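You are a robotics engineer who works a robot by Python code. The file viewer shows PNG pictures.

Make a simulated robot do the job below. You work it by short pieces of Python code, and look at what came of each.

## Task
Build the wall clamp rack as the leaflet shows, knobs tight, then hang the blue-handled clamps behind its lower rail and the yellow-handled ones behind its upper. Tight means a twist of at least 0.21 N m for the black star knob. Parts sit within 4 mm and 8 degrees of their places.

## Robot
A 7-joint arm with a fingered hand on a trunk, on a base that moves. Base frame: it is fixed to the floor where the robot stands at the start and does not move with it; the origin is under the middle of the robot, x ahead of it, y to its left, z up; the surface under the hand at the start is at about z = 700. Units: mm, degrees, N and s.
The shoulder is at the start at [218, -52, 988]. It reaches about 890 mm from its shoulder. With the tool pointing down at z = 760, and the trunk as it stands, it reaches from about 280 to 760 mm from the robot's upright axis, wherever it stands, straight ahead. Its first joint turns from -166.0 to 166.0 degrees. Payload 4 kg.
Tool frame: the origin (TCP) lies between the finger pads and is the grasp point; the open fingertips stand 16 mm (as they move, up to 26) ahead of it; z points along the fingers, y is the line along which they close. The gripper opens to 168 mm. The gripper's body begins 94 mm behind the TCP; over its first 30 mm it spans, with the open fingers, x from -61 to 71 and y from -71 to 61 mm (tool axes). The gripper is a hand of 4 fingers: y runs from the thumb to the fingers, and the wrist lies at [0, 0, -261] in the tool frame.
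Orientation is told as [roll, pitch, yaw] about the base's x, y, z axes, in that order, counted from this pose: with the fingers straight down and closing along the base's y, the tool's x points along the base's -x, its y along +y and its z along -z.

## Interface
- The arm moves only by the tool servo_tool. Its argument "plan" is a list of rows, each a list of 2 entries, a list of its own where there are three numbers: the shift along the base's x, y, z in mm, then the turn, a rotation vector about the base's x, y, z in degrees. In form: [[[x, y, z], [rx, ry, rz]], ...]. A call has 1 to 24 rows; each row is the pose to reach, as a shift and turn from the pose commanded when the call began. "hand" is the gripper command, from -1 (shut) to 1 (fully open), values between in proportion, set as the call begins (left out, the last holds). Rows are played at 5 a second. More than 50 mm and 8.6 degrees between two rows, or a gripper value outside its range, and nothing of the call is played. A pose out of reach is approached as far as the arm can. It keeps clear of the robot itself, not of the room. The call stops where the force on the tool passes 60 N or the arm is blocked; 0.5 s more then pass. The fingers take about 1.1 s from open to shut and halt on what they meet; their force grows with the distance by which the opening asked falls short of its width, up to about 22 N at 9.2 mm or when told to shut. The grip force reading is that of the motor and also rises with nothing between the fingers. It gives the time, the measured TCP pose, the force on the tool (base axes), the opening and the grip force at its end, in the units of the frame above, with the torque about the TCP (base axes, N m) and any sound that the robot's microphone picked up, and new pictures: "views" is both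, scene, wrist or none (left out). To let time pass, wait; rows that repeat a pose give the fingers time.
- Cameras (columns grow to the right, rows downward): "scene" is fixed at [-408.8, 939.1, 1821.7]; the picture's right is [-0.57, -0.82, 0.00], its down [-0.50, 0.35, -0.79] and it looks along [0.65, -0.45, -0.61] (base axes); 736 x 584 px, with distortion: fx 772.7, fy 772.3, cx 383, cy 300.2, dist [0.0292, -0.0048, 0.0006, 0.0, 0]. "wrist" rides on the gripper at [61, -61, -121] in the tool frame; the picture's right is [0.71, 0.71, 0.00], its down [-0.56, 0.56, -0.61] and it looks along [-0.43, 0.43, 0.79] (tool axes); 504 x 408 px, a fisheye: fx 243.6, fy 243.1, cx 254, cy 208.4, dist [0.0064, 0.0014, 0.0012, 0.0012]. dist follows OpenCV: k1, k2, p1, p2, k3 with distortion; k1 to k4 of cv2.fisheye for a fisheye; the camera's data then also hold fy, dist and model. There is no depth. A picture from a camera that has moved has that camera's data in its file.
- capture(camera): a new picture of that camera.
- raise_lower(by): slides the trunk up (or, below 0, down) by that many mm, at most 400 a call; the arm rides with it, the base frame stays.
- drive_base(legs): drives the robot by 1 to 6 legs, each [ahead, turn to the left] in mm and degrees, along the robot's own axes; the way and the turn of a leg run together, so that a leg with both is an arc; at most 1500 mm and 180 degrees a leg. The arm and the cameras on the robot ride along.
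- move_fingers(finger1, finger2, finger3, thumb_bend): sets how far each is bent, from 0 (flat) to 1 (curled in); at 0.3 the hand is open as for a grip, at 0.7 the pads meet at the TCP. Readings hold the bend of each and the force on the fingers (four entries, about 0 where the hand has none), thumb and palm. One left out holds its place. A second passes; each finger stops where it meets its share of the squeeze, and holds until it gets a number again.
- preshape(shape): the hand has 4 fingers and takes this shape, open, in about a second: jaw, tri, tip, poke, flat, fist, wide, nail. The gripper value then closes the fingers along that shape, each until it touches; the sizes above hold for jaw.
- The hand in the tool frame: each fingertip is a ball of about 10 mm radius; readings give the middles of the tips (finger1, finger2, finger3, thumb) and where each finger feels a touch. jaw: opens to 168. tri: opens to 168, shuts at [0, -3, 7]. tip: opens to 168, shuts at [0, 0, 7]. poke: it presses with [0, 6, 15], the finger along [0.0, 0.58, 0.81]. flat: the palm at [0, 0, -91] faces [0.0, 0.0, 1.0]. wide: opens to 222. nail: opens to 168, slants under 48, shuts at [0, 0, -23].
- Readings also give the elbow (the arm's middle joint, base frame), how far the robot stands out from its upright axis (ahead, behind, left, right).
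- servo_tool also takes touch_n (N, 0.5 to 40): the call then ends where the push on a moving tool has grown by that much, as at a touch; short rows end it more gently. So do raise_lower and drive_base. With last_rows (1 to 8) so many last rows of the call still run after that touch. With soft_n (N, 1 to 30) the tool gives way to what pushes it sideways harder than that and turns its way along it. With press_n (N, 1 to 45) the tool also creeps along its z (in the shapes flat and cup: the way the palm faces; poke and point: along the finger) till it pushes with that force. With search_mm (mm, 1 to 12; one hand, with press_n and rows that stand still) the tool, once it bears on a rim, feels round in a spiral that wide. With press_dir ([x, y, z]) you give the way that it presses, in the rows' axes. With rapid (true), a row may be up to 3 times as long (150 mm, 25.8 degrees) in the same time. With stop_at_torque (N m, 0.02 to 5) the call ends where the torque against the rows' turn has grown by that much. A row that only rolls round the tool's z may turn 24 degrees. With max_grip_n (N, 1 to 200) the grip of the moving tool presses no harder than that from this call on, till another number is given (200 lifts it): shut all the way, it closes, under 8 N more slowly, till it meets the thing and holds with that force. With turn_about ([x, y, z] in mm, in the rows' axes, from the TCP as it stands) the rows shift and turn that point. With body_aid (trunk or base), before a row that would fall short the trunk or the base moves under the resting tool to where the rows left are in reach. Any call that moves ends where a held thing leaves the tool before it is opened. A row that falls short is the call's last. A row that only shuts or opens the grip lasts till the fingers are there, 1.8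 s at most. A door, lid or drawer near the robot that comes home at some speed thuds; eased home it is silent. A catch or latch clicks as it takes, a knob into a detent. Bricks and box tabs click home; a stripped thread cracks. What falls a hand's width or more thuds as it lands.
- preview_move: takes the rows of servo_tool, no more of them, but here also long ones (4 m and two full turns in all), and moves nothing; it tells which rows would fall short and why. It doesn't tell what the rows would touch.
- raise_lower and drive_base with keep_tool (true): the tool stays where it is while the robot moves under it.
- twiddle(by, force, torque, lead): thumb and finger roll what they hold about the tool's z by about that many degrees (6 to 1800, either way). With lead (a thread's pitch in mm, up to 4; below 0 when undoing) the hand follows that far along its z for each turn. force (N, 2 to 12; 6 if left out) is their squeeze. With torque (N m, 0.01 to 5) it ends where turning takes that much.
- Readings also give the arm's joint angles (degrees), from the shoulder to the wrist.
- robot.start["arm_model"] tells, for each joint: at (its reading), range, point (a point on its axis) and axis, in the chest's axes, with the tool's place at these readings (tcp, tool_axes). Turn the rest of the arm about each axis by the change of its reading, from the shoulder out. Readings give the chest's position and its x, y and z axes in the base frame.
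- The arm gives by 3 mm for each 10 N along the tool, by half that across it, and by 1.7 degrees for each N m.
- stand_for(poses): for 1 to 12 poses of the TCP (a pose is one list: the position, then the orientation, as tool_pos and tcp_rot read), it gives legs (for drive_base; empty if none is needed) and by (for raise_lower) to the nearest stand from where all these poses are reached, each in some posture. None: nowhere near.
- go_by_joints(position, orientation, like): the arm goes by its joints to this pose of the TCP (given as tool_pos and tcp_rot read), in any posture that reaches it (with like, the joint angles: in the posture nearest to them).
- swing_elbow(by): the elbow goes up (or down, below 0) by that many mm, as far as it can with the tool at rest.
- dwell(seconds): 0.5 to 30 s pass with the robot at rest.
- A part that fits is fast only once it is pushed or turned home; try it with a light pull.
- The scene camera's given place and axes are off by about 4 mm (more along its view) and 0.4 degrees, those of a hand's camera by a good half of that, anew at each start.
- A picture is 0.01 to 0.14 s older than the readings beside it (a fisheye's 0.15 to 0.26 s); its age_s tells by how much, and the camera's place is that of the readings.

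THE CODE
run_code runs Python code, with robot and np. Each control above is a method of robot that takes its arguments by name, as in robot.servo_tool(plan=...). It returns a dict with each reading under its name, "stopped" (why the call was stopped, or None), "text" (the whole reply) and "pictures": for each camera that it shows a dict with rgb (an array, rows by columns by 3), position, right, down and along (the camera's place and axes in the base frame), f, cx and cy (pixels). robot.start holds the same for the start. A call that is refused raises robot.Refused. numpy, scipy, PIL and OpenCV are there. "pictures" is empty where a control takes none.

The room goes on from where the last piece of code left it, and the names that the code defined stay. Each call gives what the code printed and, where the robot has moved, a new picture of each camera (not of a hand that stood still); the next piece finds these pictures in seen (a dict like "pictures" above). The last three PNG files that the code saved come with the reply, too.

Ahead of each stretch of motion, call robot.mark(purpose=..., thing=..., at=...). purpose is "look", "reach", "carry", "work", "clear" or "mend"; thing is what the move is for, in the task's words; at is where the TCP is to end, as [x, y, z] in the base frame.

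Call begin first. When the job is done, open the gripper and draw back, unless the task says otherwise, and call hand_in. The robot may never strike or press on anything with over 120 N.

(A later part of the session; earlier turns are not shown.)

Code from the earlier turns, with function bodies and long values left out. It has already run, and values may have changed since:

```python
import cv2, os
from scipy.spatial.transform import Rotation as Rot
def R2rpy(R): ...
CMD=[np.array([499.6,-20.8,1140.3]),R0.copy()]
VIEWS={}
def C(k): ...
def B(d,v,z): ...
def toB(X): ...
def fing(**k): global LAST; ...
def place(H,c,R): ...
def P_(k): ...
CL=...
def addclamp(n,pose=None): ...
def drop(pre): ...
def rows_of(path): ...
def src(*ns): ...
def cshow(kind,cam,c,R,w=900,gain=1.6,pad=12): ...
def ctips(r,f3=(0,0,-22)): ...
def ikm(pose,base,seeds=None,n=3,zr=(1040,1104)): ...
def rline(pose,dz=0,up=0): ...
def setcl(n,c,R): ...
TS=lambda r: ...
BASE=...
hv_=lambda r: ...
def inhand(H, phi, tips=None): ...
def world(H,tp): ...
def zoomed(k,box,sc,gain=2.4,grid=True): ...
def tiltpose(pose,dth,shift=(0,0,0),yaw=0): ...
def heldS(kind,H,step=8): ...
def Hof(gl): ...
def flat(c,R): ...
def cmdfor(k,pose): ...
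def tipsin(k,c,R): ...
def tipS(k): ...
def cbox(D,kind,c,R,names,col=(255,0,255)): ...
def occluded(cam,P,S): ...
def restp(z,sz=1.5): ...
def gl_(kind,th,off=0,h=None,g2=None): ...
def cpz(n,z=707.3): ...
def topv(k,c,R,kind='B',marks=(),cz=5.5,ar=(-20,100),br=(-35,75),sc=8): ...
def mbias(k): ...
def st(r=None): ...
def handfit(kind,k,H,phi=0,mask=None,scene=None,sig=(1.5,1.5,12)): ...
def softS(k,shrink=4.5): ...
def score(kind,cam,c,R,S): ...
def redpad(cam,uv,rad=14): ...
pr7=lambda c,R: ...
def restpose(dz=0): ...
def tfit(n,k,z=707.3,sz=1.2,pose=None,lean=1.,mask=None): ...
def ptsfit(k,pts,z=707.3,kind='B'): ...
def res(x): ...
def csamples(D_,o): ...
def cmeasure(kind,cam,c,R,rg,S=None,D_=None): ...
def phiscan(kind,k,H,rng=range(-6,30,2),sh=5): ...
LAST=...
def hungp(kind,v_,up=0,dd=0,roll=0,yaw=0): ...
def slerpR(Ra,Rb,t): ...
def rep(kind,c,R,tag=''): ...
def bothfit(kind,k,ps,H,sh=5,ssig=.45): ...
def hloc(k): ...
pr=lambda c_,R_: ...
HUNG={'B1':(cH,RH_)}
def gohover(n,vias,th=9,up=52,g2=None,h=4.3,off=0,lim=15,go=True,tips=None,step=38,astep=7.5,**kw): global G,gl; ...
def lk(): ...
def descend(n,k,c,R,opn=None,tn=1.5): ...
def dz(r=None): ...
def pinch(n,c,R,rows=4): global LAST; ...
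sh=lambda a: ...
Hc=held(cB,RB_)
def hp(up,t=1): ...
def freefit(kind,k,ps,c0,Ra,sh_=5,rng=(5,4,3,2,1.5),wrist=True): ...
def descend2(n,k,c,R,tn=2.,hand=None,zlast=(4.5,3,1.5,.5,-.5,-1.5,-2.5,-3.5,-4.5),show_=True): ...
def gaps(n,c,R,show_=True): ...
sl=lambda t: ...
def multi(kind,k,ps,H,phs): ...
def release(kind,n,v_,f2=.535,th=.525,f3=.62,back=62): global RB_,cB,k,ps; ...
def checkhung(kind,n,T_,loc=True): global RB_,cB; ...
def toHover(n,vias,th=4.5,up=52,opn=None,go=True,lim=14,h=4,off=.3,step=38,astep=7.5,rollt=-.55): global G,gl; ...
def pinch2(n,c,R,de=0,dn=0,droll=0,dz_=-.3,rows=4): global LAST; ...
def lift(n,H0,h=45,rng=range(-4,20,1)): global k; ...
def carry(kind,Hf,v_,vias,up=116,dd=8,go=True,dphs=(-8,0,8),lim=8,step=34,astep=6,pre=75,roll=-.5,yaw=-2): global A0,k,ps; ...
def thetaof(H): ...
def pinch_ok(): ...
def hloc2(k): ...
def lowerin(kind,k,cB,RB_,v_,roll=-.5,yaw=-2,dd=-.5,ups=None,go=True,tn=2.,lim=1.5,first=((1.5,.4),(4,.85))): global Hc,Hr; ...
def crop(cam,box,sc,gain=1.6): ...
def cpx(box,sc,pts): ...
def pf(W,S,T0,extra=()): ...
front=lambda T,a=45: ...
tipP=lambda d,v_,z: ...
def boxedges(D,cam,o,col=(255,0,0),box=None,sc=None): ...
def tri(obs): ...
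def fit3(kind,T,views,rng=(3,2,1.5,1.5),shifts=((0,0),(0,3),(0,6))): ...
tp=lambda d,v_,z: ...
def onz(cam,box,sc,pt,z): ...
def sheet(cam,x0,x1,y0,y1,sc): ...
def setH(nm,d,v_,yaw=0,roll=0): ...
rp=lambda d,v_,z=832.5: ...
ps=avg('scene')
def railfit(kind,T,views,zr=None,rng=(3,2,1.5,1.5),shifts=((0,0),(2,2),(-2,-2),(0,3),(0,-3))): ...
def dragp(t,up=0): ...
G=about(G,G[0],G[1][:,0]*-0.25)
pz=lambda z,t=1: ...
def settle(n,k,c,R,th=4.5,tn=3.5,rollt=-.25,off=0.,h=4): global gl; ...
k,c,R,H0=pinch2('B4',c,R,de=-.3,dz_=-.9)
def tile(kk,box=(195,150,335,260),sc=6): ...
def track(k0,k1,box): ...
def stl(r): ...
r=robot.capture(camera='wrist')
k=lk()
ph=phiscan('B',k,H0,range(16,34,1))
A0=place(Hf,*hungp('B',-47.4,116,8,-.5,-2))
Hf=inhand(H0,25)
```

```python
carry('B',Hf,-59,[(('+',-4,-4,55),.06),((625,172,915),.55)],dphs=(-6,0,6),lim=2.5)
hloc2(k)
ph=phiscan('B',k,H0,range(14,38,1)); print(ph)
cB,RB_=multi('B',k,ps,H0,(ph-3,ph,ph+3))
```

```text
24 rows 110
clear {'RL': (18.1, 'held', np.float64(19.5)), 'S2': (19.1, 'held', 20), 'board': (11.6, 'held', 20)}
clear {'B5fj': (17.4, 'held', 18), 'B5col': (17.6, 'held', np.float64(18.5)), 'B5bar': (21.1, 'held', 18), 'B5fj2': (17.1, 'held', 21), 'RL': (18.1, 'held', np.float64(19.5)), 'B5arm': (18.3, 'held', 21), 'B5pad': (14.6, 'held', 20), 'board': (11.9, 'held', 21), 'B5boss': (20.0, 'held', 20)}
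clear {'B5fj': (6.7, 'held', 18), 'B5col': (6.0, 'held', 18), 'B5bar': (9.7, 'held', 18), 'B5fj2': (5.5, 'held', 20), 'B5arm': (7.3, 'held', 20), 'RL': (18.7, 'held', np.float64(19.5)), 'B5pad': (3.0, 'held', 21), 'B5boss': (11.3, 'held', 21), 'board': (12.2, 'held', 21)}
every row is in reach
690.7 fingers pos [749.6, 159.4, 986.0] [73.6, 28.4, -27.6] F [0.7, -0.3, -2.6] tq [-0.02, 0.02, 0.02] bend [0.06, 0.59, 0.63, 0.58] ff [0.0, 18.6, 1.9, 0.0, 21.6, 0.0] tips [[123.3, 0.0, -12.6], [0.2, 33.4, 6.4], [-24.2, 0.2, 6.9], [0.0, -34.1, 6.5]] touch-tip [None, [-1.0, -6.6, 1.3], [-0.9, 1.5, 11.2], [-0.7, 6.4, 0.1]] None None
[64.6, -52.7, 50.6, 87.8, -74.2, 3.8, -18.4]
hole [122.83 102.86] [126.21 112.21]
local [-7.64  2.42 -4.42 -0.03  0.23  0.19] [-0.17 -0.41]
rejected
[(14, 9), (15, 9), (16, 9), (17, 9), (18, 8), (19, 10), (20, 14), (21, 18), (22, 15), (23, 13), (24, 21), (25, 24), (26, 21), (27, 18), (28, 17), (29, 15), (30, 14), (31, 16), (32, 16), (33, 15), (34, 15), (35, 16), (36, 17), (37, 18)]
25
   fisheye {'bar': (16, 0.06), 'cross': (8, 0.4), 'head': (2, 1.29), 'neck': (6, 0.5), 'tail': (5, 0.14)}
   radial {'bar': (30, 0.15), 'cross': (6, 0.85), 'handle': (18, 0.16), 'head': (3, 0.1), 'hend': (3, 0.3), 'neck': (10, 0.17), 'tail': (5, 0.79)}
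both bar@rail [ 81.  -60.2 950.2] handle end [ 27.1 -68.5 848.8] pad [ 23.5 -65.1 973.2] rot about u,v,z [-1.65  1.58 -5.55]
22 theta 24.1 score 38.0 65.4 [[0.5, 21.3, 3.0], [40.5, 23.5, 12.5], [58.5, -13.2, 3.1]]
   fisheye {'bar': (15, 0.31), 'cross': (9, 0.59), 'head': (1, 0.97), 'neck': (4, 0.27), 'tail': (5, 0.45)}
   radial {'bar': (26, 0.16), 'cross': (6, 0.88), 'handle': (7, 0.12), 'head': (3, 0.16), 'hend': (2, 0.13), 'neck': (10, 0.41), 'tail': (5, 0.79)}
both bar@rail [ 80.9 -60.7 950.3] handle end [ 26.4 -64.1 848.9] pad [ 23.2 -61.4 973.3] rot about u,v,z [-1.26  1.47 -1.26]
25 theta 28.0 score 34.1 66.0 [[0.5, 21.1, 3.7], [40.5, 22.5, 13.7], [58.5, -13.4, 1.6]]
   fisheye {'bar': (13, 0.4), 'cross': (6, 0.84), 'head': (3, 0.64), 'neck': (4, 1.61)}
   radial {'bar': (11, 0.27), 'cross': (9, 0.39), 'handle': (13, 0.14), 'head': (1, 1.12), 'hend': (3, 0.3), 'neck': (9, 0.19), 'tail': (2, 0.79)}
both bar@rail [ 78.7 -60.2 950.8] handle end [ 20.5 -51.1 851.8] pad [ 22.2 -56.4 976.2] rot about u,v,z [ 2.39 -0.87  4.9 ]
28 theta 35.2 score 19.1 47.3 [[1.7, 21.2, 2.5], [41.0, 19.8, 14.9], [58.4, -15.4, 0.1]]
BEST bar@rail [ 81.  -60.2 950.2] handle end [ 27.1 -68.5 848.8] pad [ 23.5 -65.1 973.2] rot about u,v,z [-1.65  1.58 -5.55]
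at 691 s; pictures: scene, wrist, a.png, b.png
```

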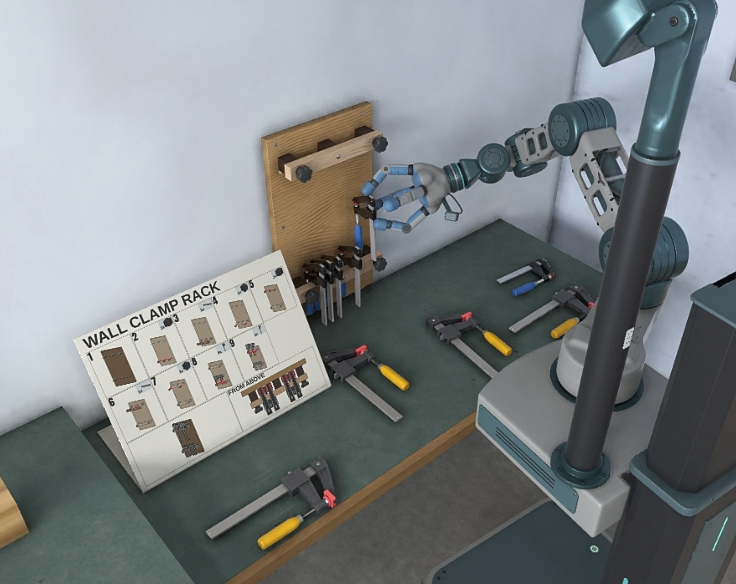

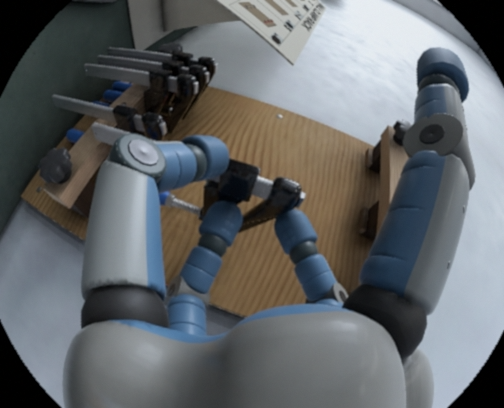

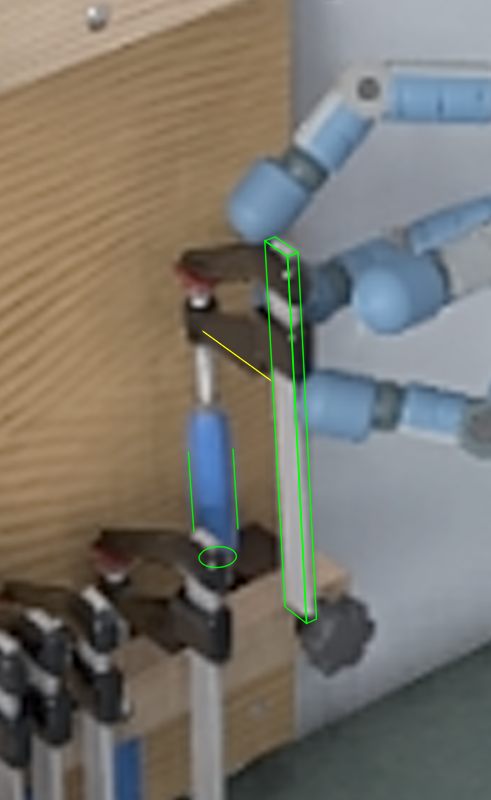

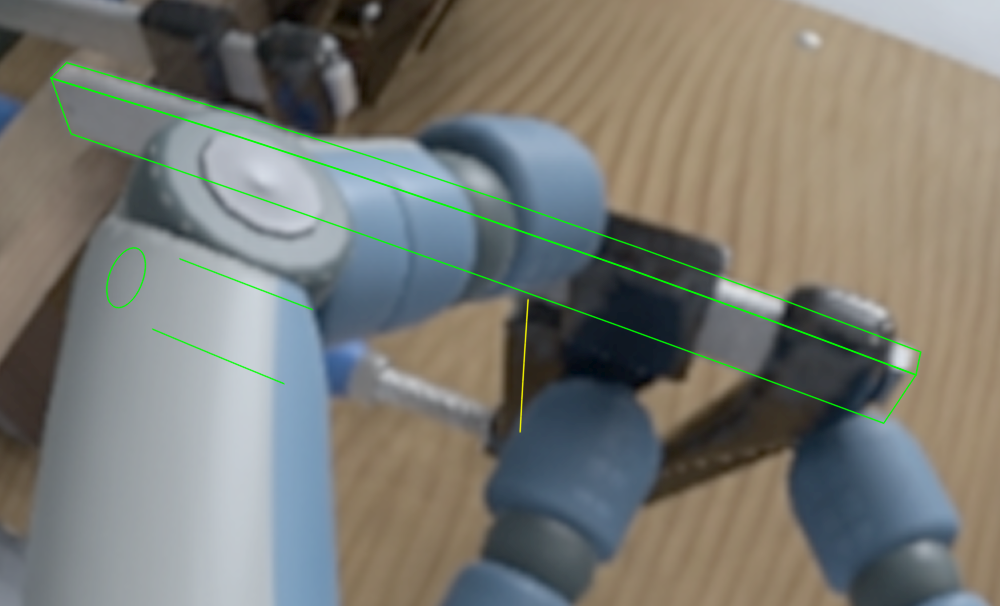

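```python
fits=[bothfit('B',k,ps,inhand(H0,p_,VIEWS[k]['tips'])) for p_ in (22,23.5,25)]
cB=np.mean([f[0] for f in fits],0); RB_=Rot.from_matrix([f[1] for f in fits]).mean().as_matrix(); rep('B',cB,RB_,'mean')
print(P_(k)[0],CMD[0])
path=lowerin('B',k,cB,RB_,-49,roll=-.5,yaw=-2,dd=-.5,go=False)
```

```text
fisheye {'bar': (16, 0.06), 'cross': (8, 0.4), 'head': (2, 1.29), 'neck': (6, 0.5), 'tail': (5, 0.14)}
   radial {'bar': (30, 0.15), 'cross': (6, 0.85), 'handle': (18, 0.16), 'head': (3, 0.1), 'hend': (3, 0.3), 'neck': (10, 0.17), 'tail': (5, 0.79)}
both bar@rail [ 81.  -60.2 950.2] handle end [ 27.1 -68.5 848.8] pad [ 23.5 -65.1 973.2] rot about u,v,z [-1.65  1.58 -5.55]
   fisheye {'bar': (15, 0.12), 'cross': (9, 0.45), 'head': (1, 1.31), 'neck': (4, 0.34), 'tail': (5, 0.18)}
   radial {'bar': (25, 0.09), 'cross': (6, 0.84), 'handle': (18, 0.17), 'head': (3, 0.15), 'hend': (3, 0.14), 'neck': (10, 0.16), 'tail': (4, 0.8)}
both bar@rail [ 80.9 -60.4 950.2] handle end [ 27.2 -68.3 848.6] pad [ 23.3 -65.  973. ] rot about u,v,z [-1.6   1.74 -5.19]
   fisheye {'bar': (15, 0.31), 'cross': (9, 0.59), 'head': (1, 0.97), 'neck': (4, 0.27), 'tail': (5, 0.45)}
   radial {'bar': (26, 0.16), 'cross': (6, 0.88), 'handle': (7, 0.12), 'head': (3, 0.16), 'hend': (2, 0.13), 'neck': (10, 0.41), 'tail': (5, 0.79)}
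both bar@rail [ 80.9 -60.7 950.3] handle end [ 26.4 -64.1 848.9] pad [ 23.2 -61.4 973.3] rot about u,v,z [-1.26  1.47 -1.26]
mean bar@rail [ 80.9 -60.4 950.2] handle end [ 26.9 -67.  848.7] pad [ 23.3 -63.8 973.2] rot about u,v,z [-1.51  1.6  -4.  ]
[749.45 158.69 987.03] [748.49 159.94 987.59]
20 up0 114.7 {'board': (3.3, 'held', 2.0), 'B5pad': (4.1, 'held', 12.5), 'B5fj2': (6.6, 'held', 11.0), 'B5boss': (6.0, 'held', 8.0), 'B5fj': (5.8, 'f4t', 8.0), 'B5handle': (4.3, 'held', 14.0), 'B5col': (5.8, 'f4t', 11.5), 'RL': (2.4, 'held', 14.0)}
hand only {'B5fj': (5.8, 'f4t'), 'B5col': (5.8, 'f4t'), 'B5fj2': (7.5, 'f2t'), 'RL': (5.6, 'f3d'), 'NLR': (9.3, 'f3d')}
every row is in reach
at 691 s; pictures: scene, wrist
```

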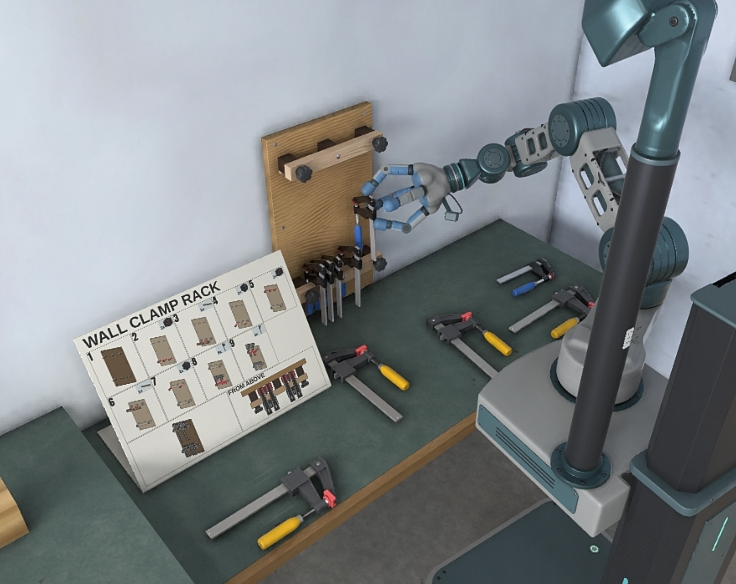

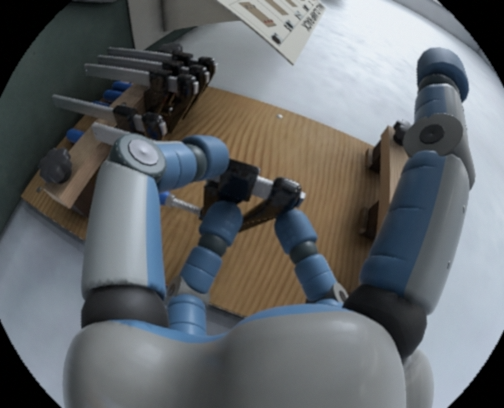

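```python
r=lowerin('B',k,cB,RB_,-48.5,roll=-.5,yaw=-2,dd=-.5)
rep('B',*world(Hc,tuple(CMD)),'now')
```

```text
20 up0 114.7 {'board': (3.3, 'held', 2.0), 'B5pad': (3.6, 'held', 12.5), 'B5fj2': (6.1, 'held', 11.0), 'B5boss': (5.5, 'held', 8.0), 'B5arm': (7.7, 'held', 8.0), 'B5fj': (5.3, 'f4t', 8.0), 'B5handle': (3.8, 'held', 14.0), 'B5col': (5.3, 'f4t', 11.5), 'RL': (2.4, 'held', 14.0)}
hand only {'B5fj': (5.3, 'f4t'), 'B5col': (5.3, 'f4t'), 'B5fj2': (7.0, 'f2t'), 'RL': (5.6, 'f3d'), 'NLR': (9.3, 'f3d')}
every row is in reach
697.9 stopped in row 20: the force on the tool changed by as much as was asked; the commanded pose now lies on the row's line, as far along as the tool got F [0.31 0.07 0.5 ] tq 0.009 tcp [ 69.18 -55.52 869.2 ] fk [ 69.96 -53.37 869.41] [118.2  12.4  65. ] [60.5, -49.3, 72.8, 77.1, -75.6, 0.0, -30.9] [0.0, 19.8, 0.0, 0.0, 20.5, 0.1] None
697.9 fingers pos [757.5, 172.5, 869.2] [76.0, 27.5, -25.1] F [0.3, 0.1, 0.5] tq [0.02, -0.01, 0.03] bend [0.06, 0.59, 0.61, 0.58] ff [0.0, 19.8, 0.0, 0.0, 20.5, 0.1] tips [[123.3, 0.0, -12.6], [0.2, 33.4, 6.4], [-27.6, -0.3, 7.5], [0.0, -34.1, 6.5]] touch-tip [None, [-1.1, -6.5, 0.1], None, [-0.7, 6.9, 0.0]] stopped in row 20: the force on the tool changed by as much as was asked; the commanded pose now lies on the row's line, as far along as the tool got None
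now bar@rail [ 69.8 -48.2 831.9] handle end [ 12.7 -50.8 731.9] pad [ 12.7 -50.3 856.4] rot about u,v,z [-0.24 -0.   -2.14]
at 698 s; pictures: scene, wrist
```

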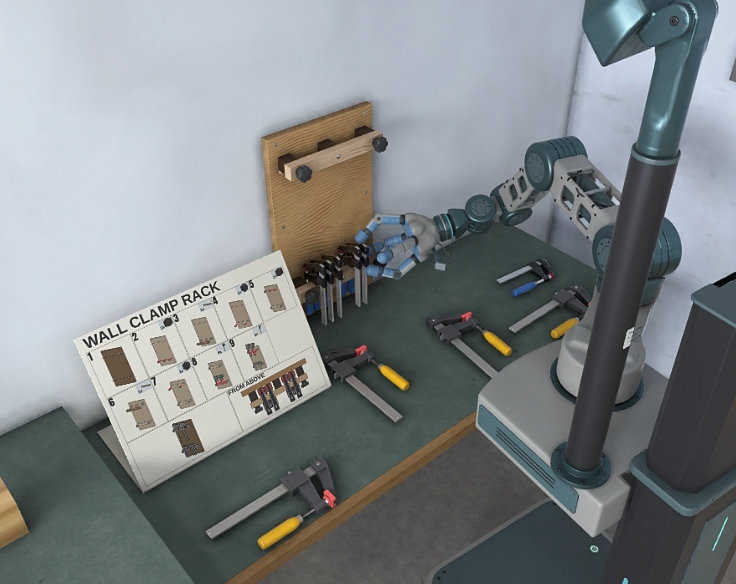

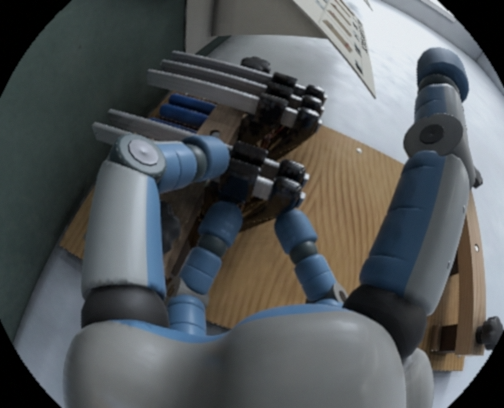

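```python
T_=release('B','B4',-48.5)
checkhung('B','B4',T_,loc=False)
c_,R_=railfit('B',T_,[k,ps])
```

```text
clock=699.0; stopped=None; contact_force=[0.4, 0.0, 1.1]; grip_width=117.9; bend=[0.06, 0.53, 0.62, 0.52]; finger forces=[0.0, 0.0, 0.1, 0.1, 0.0, 0.0]; fingertips=[[123.3, 0.0, -12.6], [-0.2, 45.5, 6.0], [-25.9, 0.1, 6.6], [0.4, -47.0, 6.7]]
699.0 fingers pos [757.5, 172.3, 869.0] [75.9, 27.5, -25.3] F [0.2, 0.35, 0.21] tq [-0.01, 0.01, 0.01] bend [0.06, 0.53, 0.62, 0.52] ff [0.0, 0.0, 0.1, 0.1, 0.0, 0.0] tips [[123.3, 0.0, -12.6], [-0.2, 45.5, 6.0], [-25.9, 0.1, 6.6], [0.4, -47.0, 6.7]] touch-tip [None, None, None, None] None None
{}
700.1 fingers pos [737.7, 115.6, 896.0] [75.8, 27.5, -24.9] F [-0.2, 0.4, 0.2] tq [-0.01, -0.02, 0.01] bend [0.06, 0.53, 0.62, 0.52] ff [0.0, 0.1, 0.0, 0.1, 0.1, 0.1] tips [[123.3, 0.0, -12.6], [-0.2, 45.5, 6.0], [-25.9, 0.1, 6.6], [0.4, -47.0, 6.7]] touch-tip [None, None, None, None] None None
expected bar@rail [ 69.8 -48.2 831.9] handle end [ 12.7 -50.8 731.9] pad [ 12.7 -50.3 856.4] rot about u,v,z [-0.24 -0.   -2.14]
   radial {'bar': (32, 0.15), 'cross': (9, 0.61), 'handle': (12, 0.15), 'head': (3, 0.59), 'hend': (3, 0.19), 'neck': (10, 0.3), 'tail': (5, 0.2)}
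   fisheye {'bar': (26, 0.08), 'cross': (8, 0.27), 'head': (3, 0.72), 'neck': (8, 0.28), 'tail': (5, 0.61)}
free bar@rail [ 70.8 -47.2 833.9] handle end [ 13.4 -52.5 734.2] pad [ 14.1 -52.8 858.7] rot about u,v,z [ 0.15 -0.32 -5.57]
[48.1, 68.7] bar@rail [ 70.8 -47.1 833.8] handle end [ 13.7 -52.4 733.9] pad [ 14.  -52.6 858.4] rot about u,v,z [ 0.1  -0.12 -5.45]
at 700 s; pictures: scene, wrist, a.png, b.png
```

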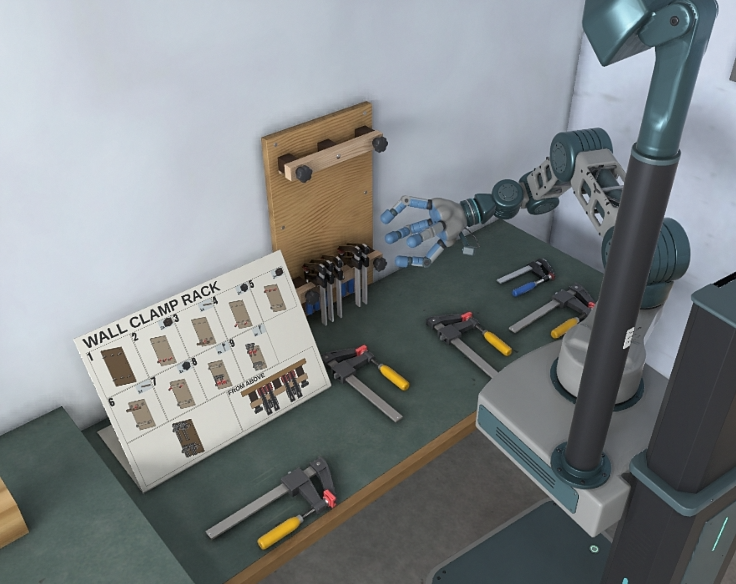

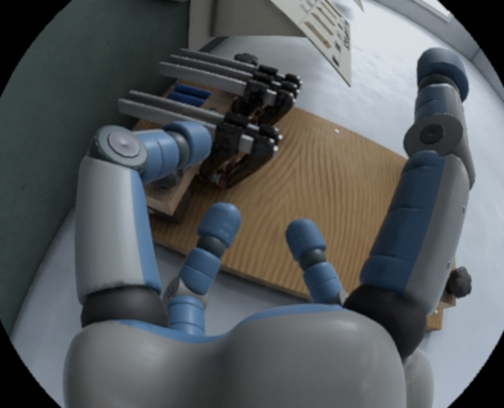

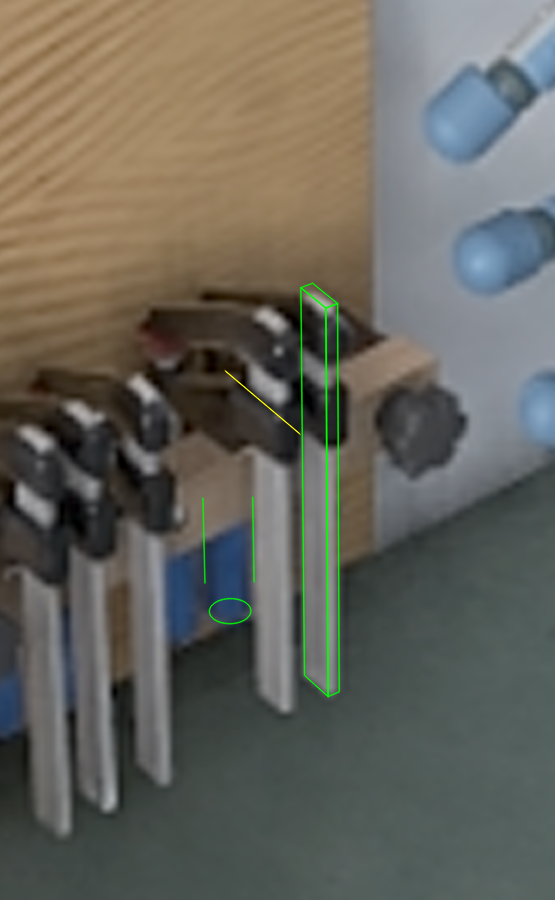

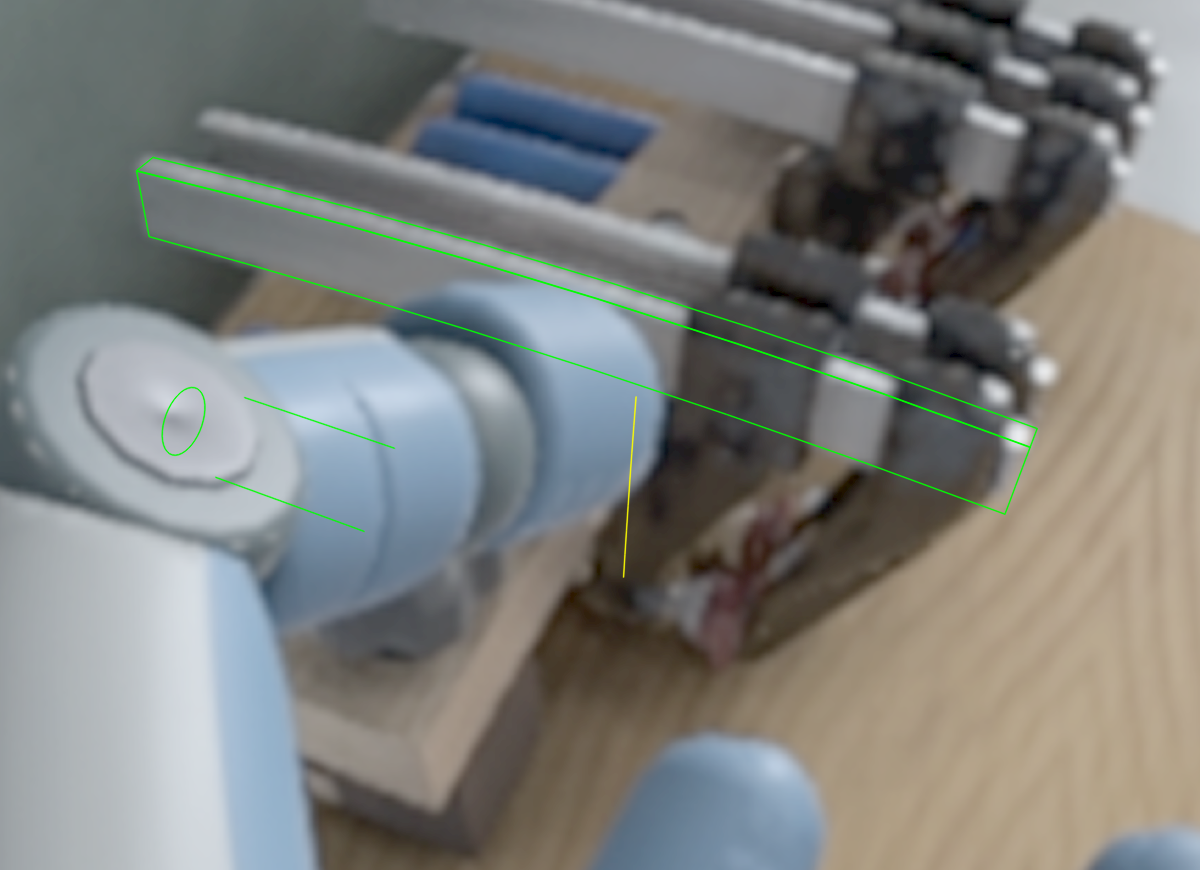

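```python
HUNG['B4']=(c_,R_); drop('B4'); addclamp('B4',HUNG['B4'])
print(CL['B3'],CL['Y3'],toB(CMD[0]))
path=toHover('B3',[(B(150,-150,915),.3),(B(170,-330,860),.85)],th=4.5,rollt=-.25,go=False)
print([toB(p_[0]).round(0).tolist() for p_ in path])
```

```text
[677.1, -310.3, 91.7] [543, -291, 96.3] [  94.87 -110.4   896.43]
27 rows [  0.2  -4.5 149.7] 
 half {'board': (23.6, 'f3t', 0), 'RL': (20.8, 'f3t', 0)} 
 open {} 
 as is {}
down {}
every row is in reach
[[100.0, -112.0, 899.0], [111.0, -115.0, 903.0], [121.0, -120.0, 907.0], [130.0, -125.0, 910.0], [139.0, -131.0, 913.0], [145.0, -138.0, 914.0], [149.0, -146.0, 915.0], [151.0, -155.0, 915.0], [152.0, -164.0, 914.0], [153.0, -174.0, 912.0], [154.0, -185.0, 910.0], [155.0, -196.0, 907.0], [156.0, -209.0, 903.0], [158.0, -222.0, 899.0], [160.0, -236.0, 894.0], [161.0, -252.0, 889.0], [163.0, -268.0, 883.0], [165.0, -286.0, 876.0], [167.0, -304.0, 869.0], [169.0, -324.0, 862.0], [174.0, -353.0, 850.0], [180.0, -386.0, 833.0], [187.0, -418.0, 815.0], [193.0, -449.0, 797.0], [200.0, -481.0, 779.0], [204.0, -496.0, 770.0], [204.0, -496.0, 770.0]]
at 700 s; pictures: scene, wrist
```

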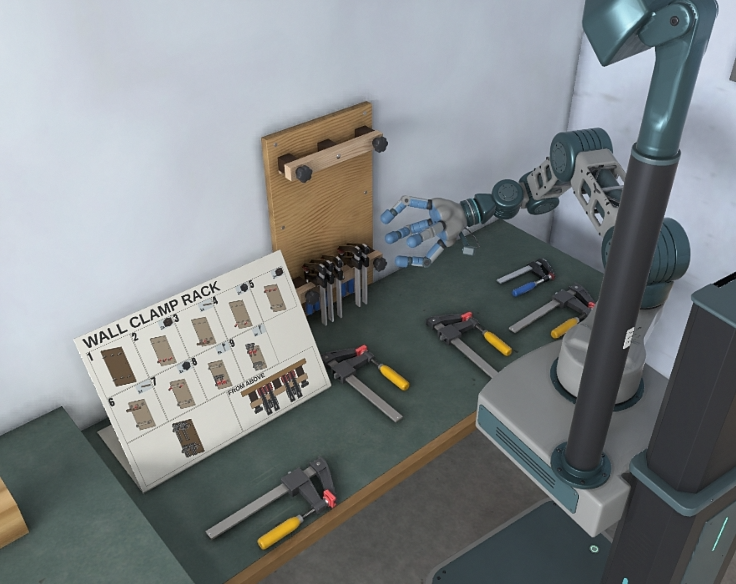

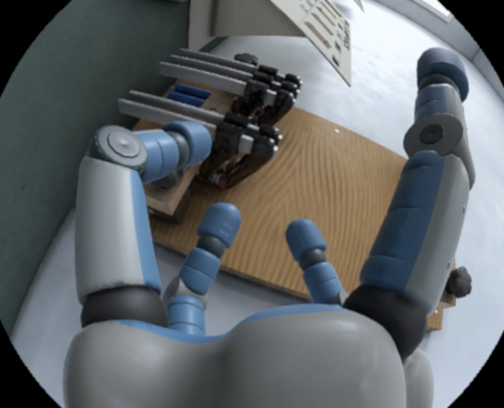

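```python
vias=[(B(150,-175,915),.2),(B(180,-380,850),.72)]
path=toHover('B3',vias,th=4.5,rollt=-.25,go=False)
pp=path[1::2]+[path[-1],G]
print(robot.preview_move(plan=rows_of(pp))['text'][:600])
try: print(ikm(G,BASE))
except Exception as e: print(e)
print(LAST['joint angles'])
```

```text
25 rows [  0.2  -4.5 149.7] 
 half {'board': (23.6, 'f3t', 0), 'RL': (20.8, 'f3t', 0)} 
 open {} 
 as is {}
down {}
every row is in reach
every row is in reach
fingertips at the last pose, as now bent (base frame): [[780.0, -342.0, 720.0], [650.0, -319.0, 711.0], [650.0, -267.0, 712.0], [696.0, -240.0, 711.0]]
(61, array([34.22,  2.61, 57.22, 77.53,  1.16, 49.69, 82.7 ]))
[65.6, -47.1, 68.7, 79.3, -79.5, 6.9, -30.5]
at 700 s; pictures: scene, wrist
```

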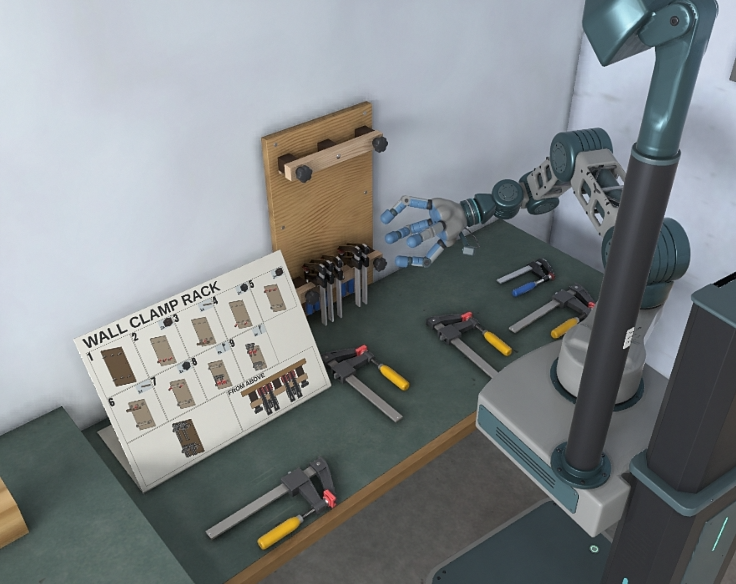

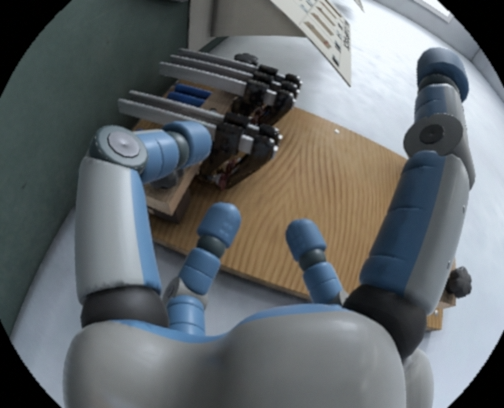

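```python
toHover('B3',vias,th=4.5,rollt=-.25,step=41,astep=7.9)
k=lk(); c,R=tfit('B3',k,mask=softS(k,4))
cv2.imwrite('a.png',cshow('B',C(k),c,R,1200,1.9).im[...,::-1]); print(LAST['joint angles'])
```

```text
24 rows [  0.2  -4.5 149.7] 
 half {'board': (23.6, 'f3t', 0), 'RL': (20.8, 'f3t', 0)} 
 open {} 
 as is {}
down {}
every row is in reach
705.2 tip pos [671.9, -280.2, 769.2] [0.1, -4.5, 149.7] F [-0.8, 0.1, 0.3] tq [0.0, 0.0, 0.04] bend [0.04, 0.55, 0.05, 0.55] ff [0.0, 0.0, 0.0, 0.0, 0.0, 0.1] tips [[124.5, 0.1, -13.6], [-0.2, 42.4, 7.0], [-124.2, -0.5, -13.0], [-0.2, -43.3, 6.4]] touch-tip [None, None, None, None] None None
   fisheye {'bar': (20, 0.38), 'cross': (9, 0.39), 'head': (3, 0.22), 'neck': (9, 0.3), 'tail': (5, 0.2)}
B3 w162 [ 678.6  -308.44  706.97] 92.0 [1.32 1.75]
[48.3, -16.4, 53.6, 77.2, 0.5, 53.8, 87.9]
at 705 s; pictures: scene, wrist, a.png
```

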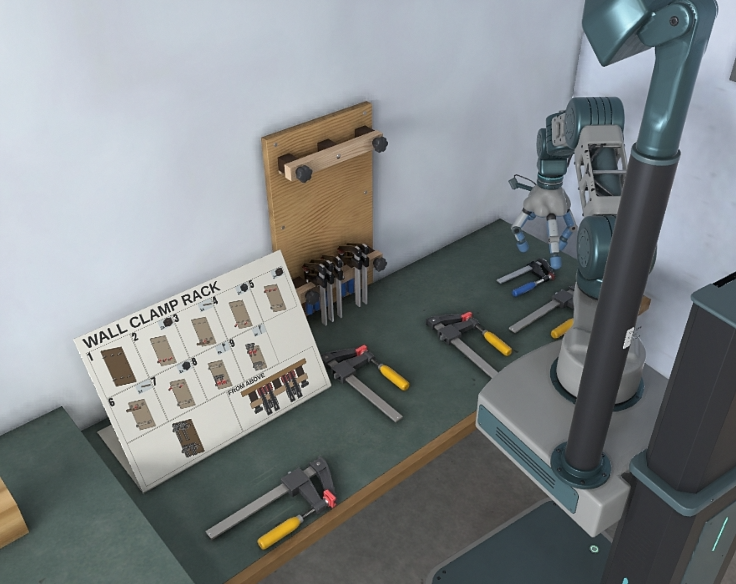

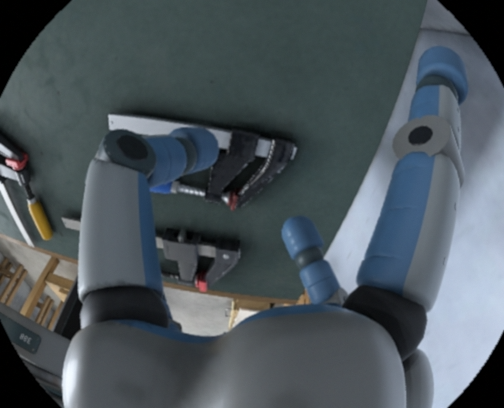

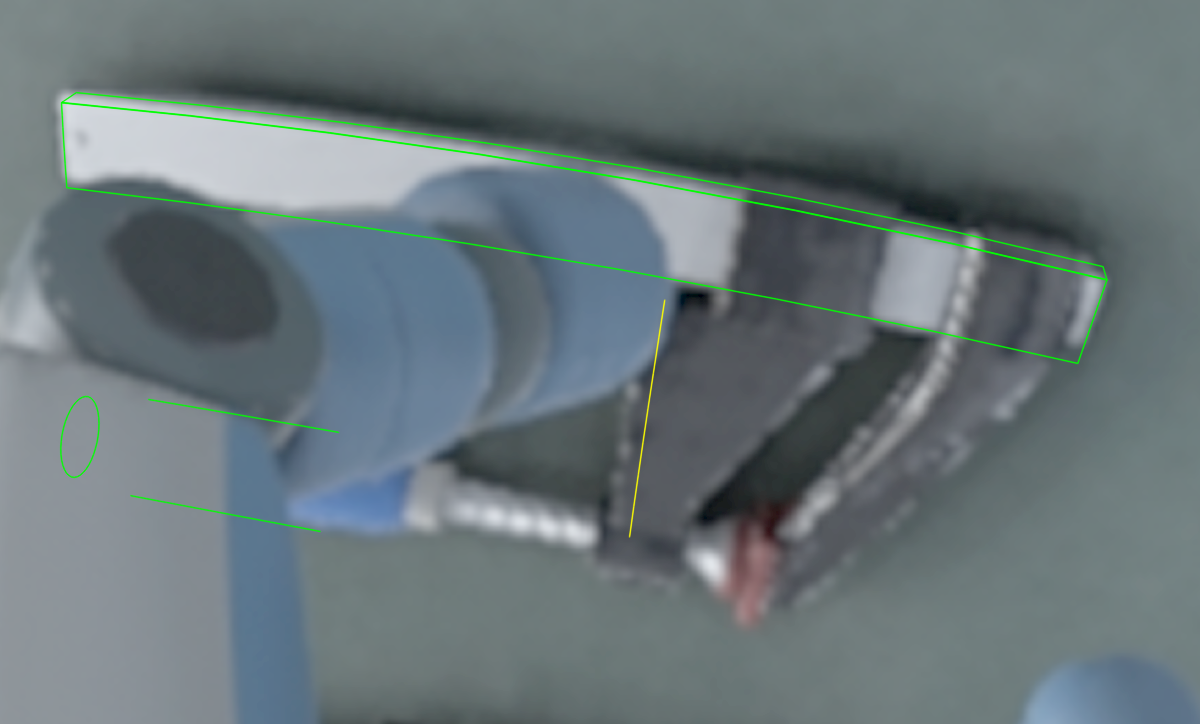

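```python
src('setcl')
setcl('B3',c,R)
k,c,R=descend2('B3',k,c,R,tn=2)
```

```text
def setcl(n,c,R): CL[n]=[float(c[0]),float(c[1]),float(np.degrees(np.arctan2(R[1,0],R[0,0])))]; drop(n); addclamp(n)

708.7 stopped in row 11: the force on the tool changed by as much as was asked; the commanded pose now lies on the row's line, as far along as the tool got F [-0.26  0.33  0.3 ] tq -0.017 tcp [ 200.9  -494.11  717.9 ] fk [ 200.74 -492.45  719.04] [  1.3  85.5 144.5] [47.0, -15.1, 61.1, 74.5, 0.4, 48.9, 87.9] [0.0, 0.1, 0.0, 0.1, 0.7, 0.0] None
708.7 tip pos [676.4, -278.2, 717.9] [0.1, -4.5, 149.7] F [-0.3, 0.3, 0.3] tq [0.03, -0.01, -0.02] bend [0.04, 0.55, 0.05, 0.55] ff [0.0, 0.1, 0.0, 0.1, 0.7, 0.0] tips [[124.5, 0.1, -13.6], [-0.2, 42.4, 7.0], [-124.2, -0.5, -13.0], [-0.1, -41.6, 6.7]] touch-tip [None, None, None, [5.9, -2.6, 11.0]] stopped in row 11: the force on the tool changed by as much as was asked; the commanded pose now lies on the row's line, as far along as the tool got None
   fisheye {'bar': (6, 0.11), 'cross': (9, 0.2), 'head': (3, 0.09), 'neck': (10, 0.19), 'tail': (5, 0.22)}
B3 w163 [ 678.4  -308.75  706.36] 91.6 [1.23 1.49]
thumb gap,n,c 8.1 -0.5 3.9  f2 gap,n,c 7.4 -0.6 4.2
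at 709 s; pictures: scene, wrist, a.png
```

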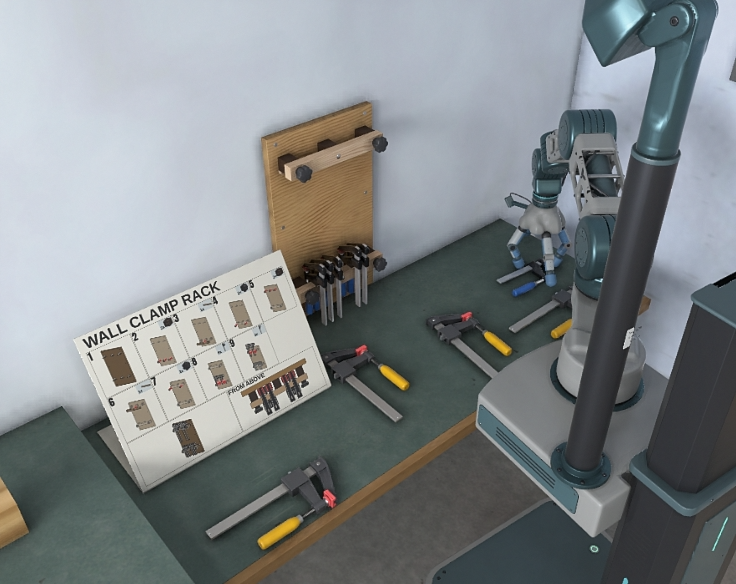

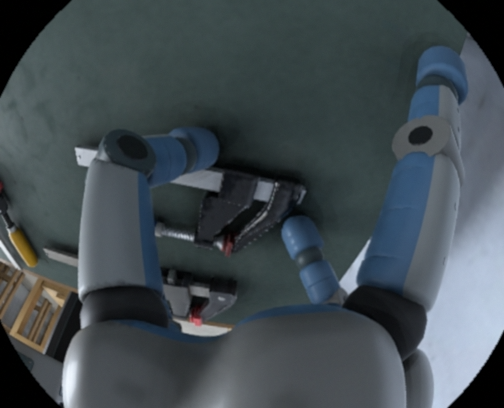

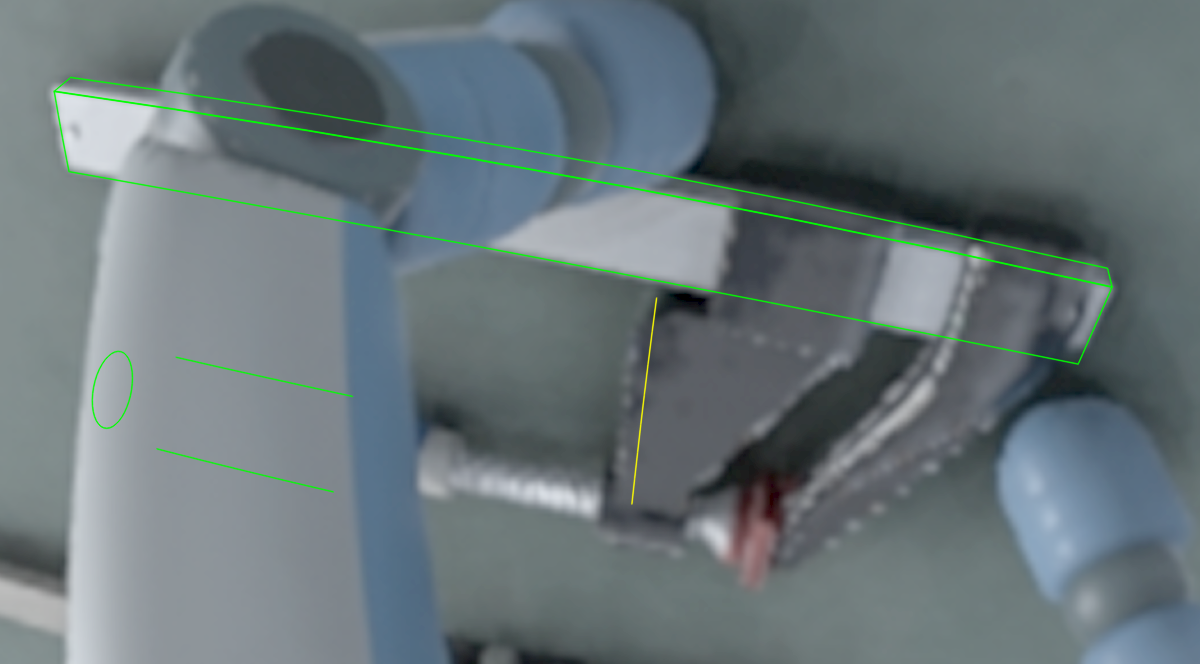

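```python
k,c,R,H0=pinch2('B3',c,R,de=.35,dn=.6,droll=0,dz_=-.4); print(pinch_ok())
```

```text
710.6 tip pos [676.6, -278.2, 717.3] [0.2, -4.4, 149.8] F [0.14, -0.37, 0.13] tq [-0.06, -0.09, 0.01] bend [0.21, 0.58, 0.22, 0.58] ff [0.8, 20.4, 0.0, 0.0, 21.0, 0.0] tips [[105.4, -0.1, 1.0], [0.2, 34.3, 6.7], [-104.6, -0.5, 2.1], [-0.3, -32.7, 5.2]] touch-tip [[-0.3, 0.5, 9.8], [-1.2, -5.5, -0.9], None, [-0.2, 7.0, 0.5]] None None
   fisheye {'bar': (7, 0.46), 'cross': (9, 0.21), 'head': (3, 0.12), 'hend': (3, 0.47), 'neck': (8, 0.2), 'tail': (5, 0.11)}
B3 w164 [ 678.56 -309.34  706.96] 91.7 [1.42 1.5 ]
tips [[1.3, 20.4, 3.7], [58.4, -14.7, 4.5]] apart 67.0
True
at 711 s; pictures: scene, wrist, a.png
```

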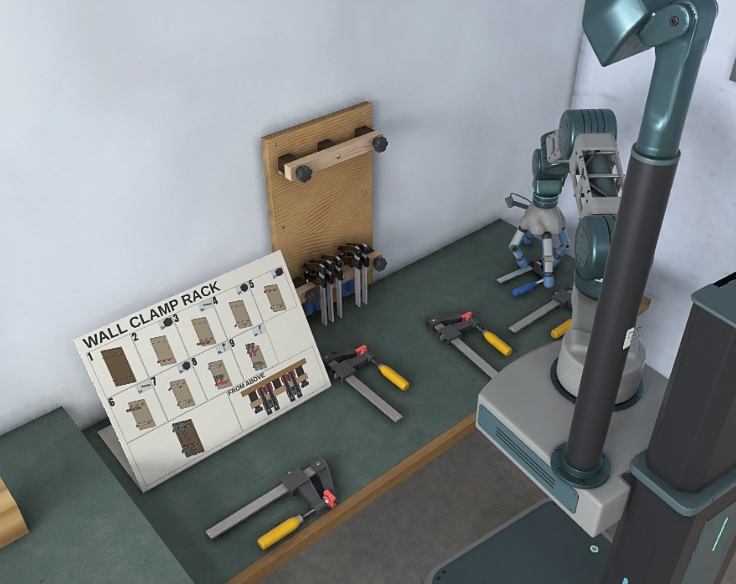

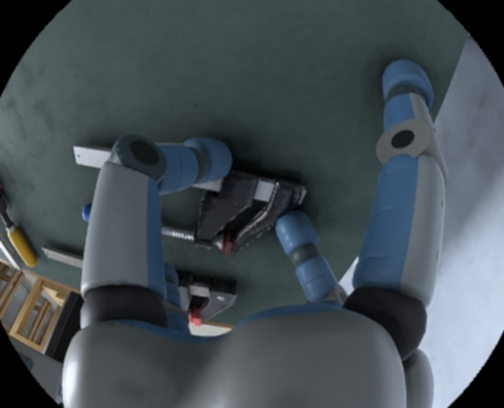

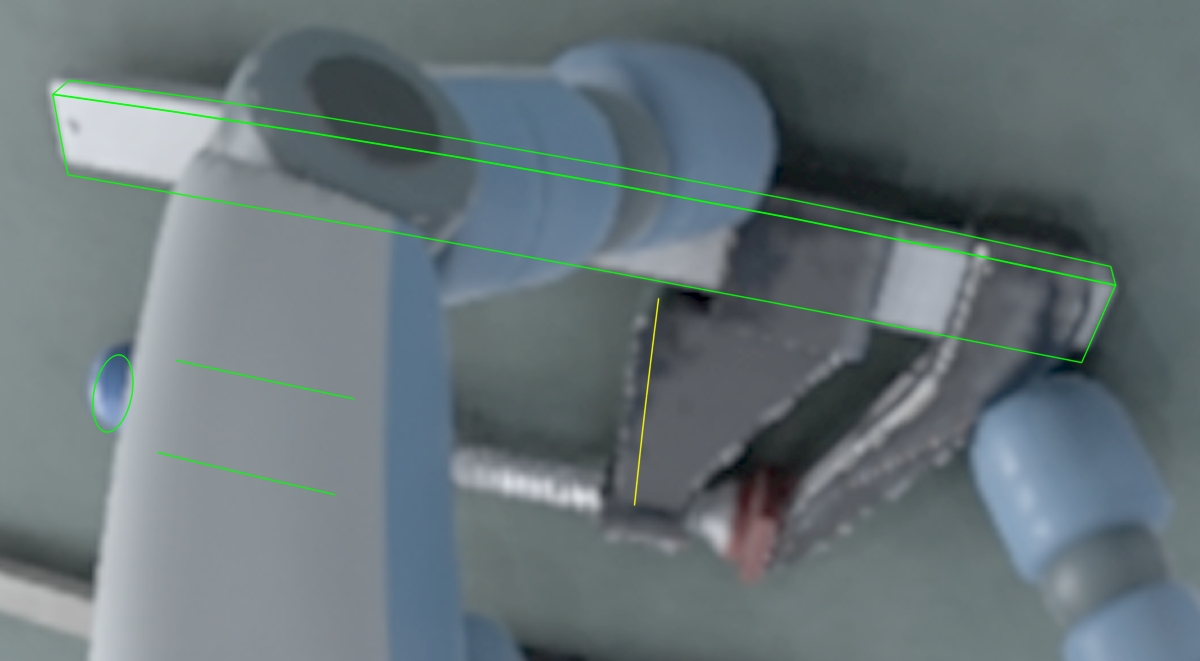

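```python
H1=lift('B3',H0); print(thetaof(H1),pinch_ok())
```

```text
712.4 tip pos [675.4, -279.5, 762.3] [0.3, -4.2, 150.4] F [0.5, 0.9, -2.4] tq [-0.07, -0.09, -0.01] bend [0.27, 0.58, 0.27, 0.58] ff [0.0, 20.1, 0.1, 0.1, 21.3, 0.0] tips [[97.2, -0.3, 5.5], [0.2, 34.3, 6.7], [-97.9, 0.2, 5.0], [-0.3, -32.7, 5.2]] touch-tip [None, [-1.6, -5.5, -0.8], None, [0.4, 6.3, 0.3]] None None
[(-4, 13), (-3, 14), (-2, 14), (-1, 13), (0, 14), (1, 15), (2, 15), (3, 15), (4, 15), (5, 18), (6, 20), (7, 23), (8, 27), (9, 33), (10, 30), (11, 24), (12, 23), (13, 23), (14, 21), (15, 17), (16, 16), (17, 17), (18, 17), (19, 18)]
   fisheye {'bar': (8, 0.1), 'cross': (9, 0.12), 'head': (3, 0.3), 'neck': (7, 0.01), 'tail': (4, 0.07)}
w165 theta 10.9 clamp incline [-2.9 -5.9] tips [[1.2, 19.4, 4.2], [59.1, -14.3, 4.9]]
10.8587582694905 True
at 712 s; pictures: scene, wrist, a.png
```

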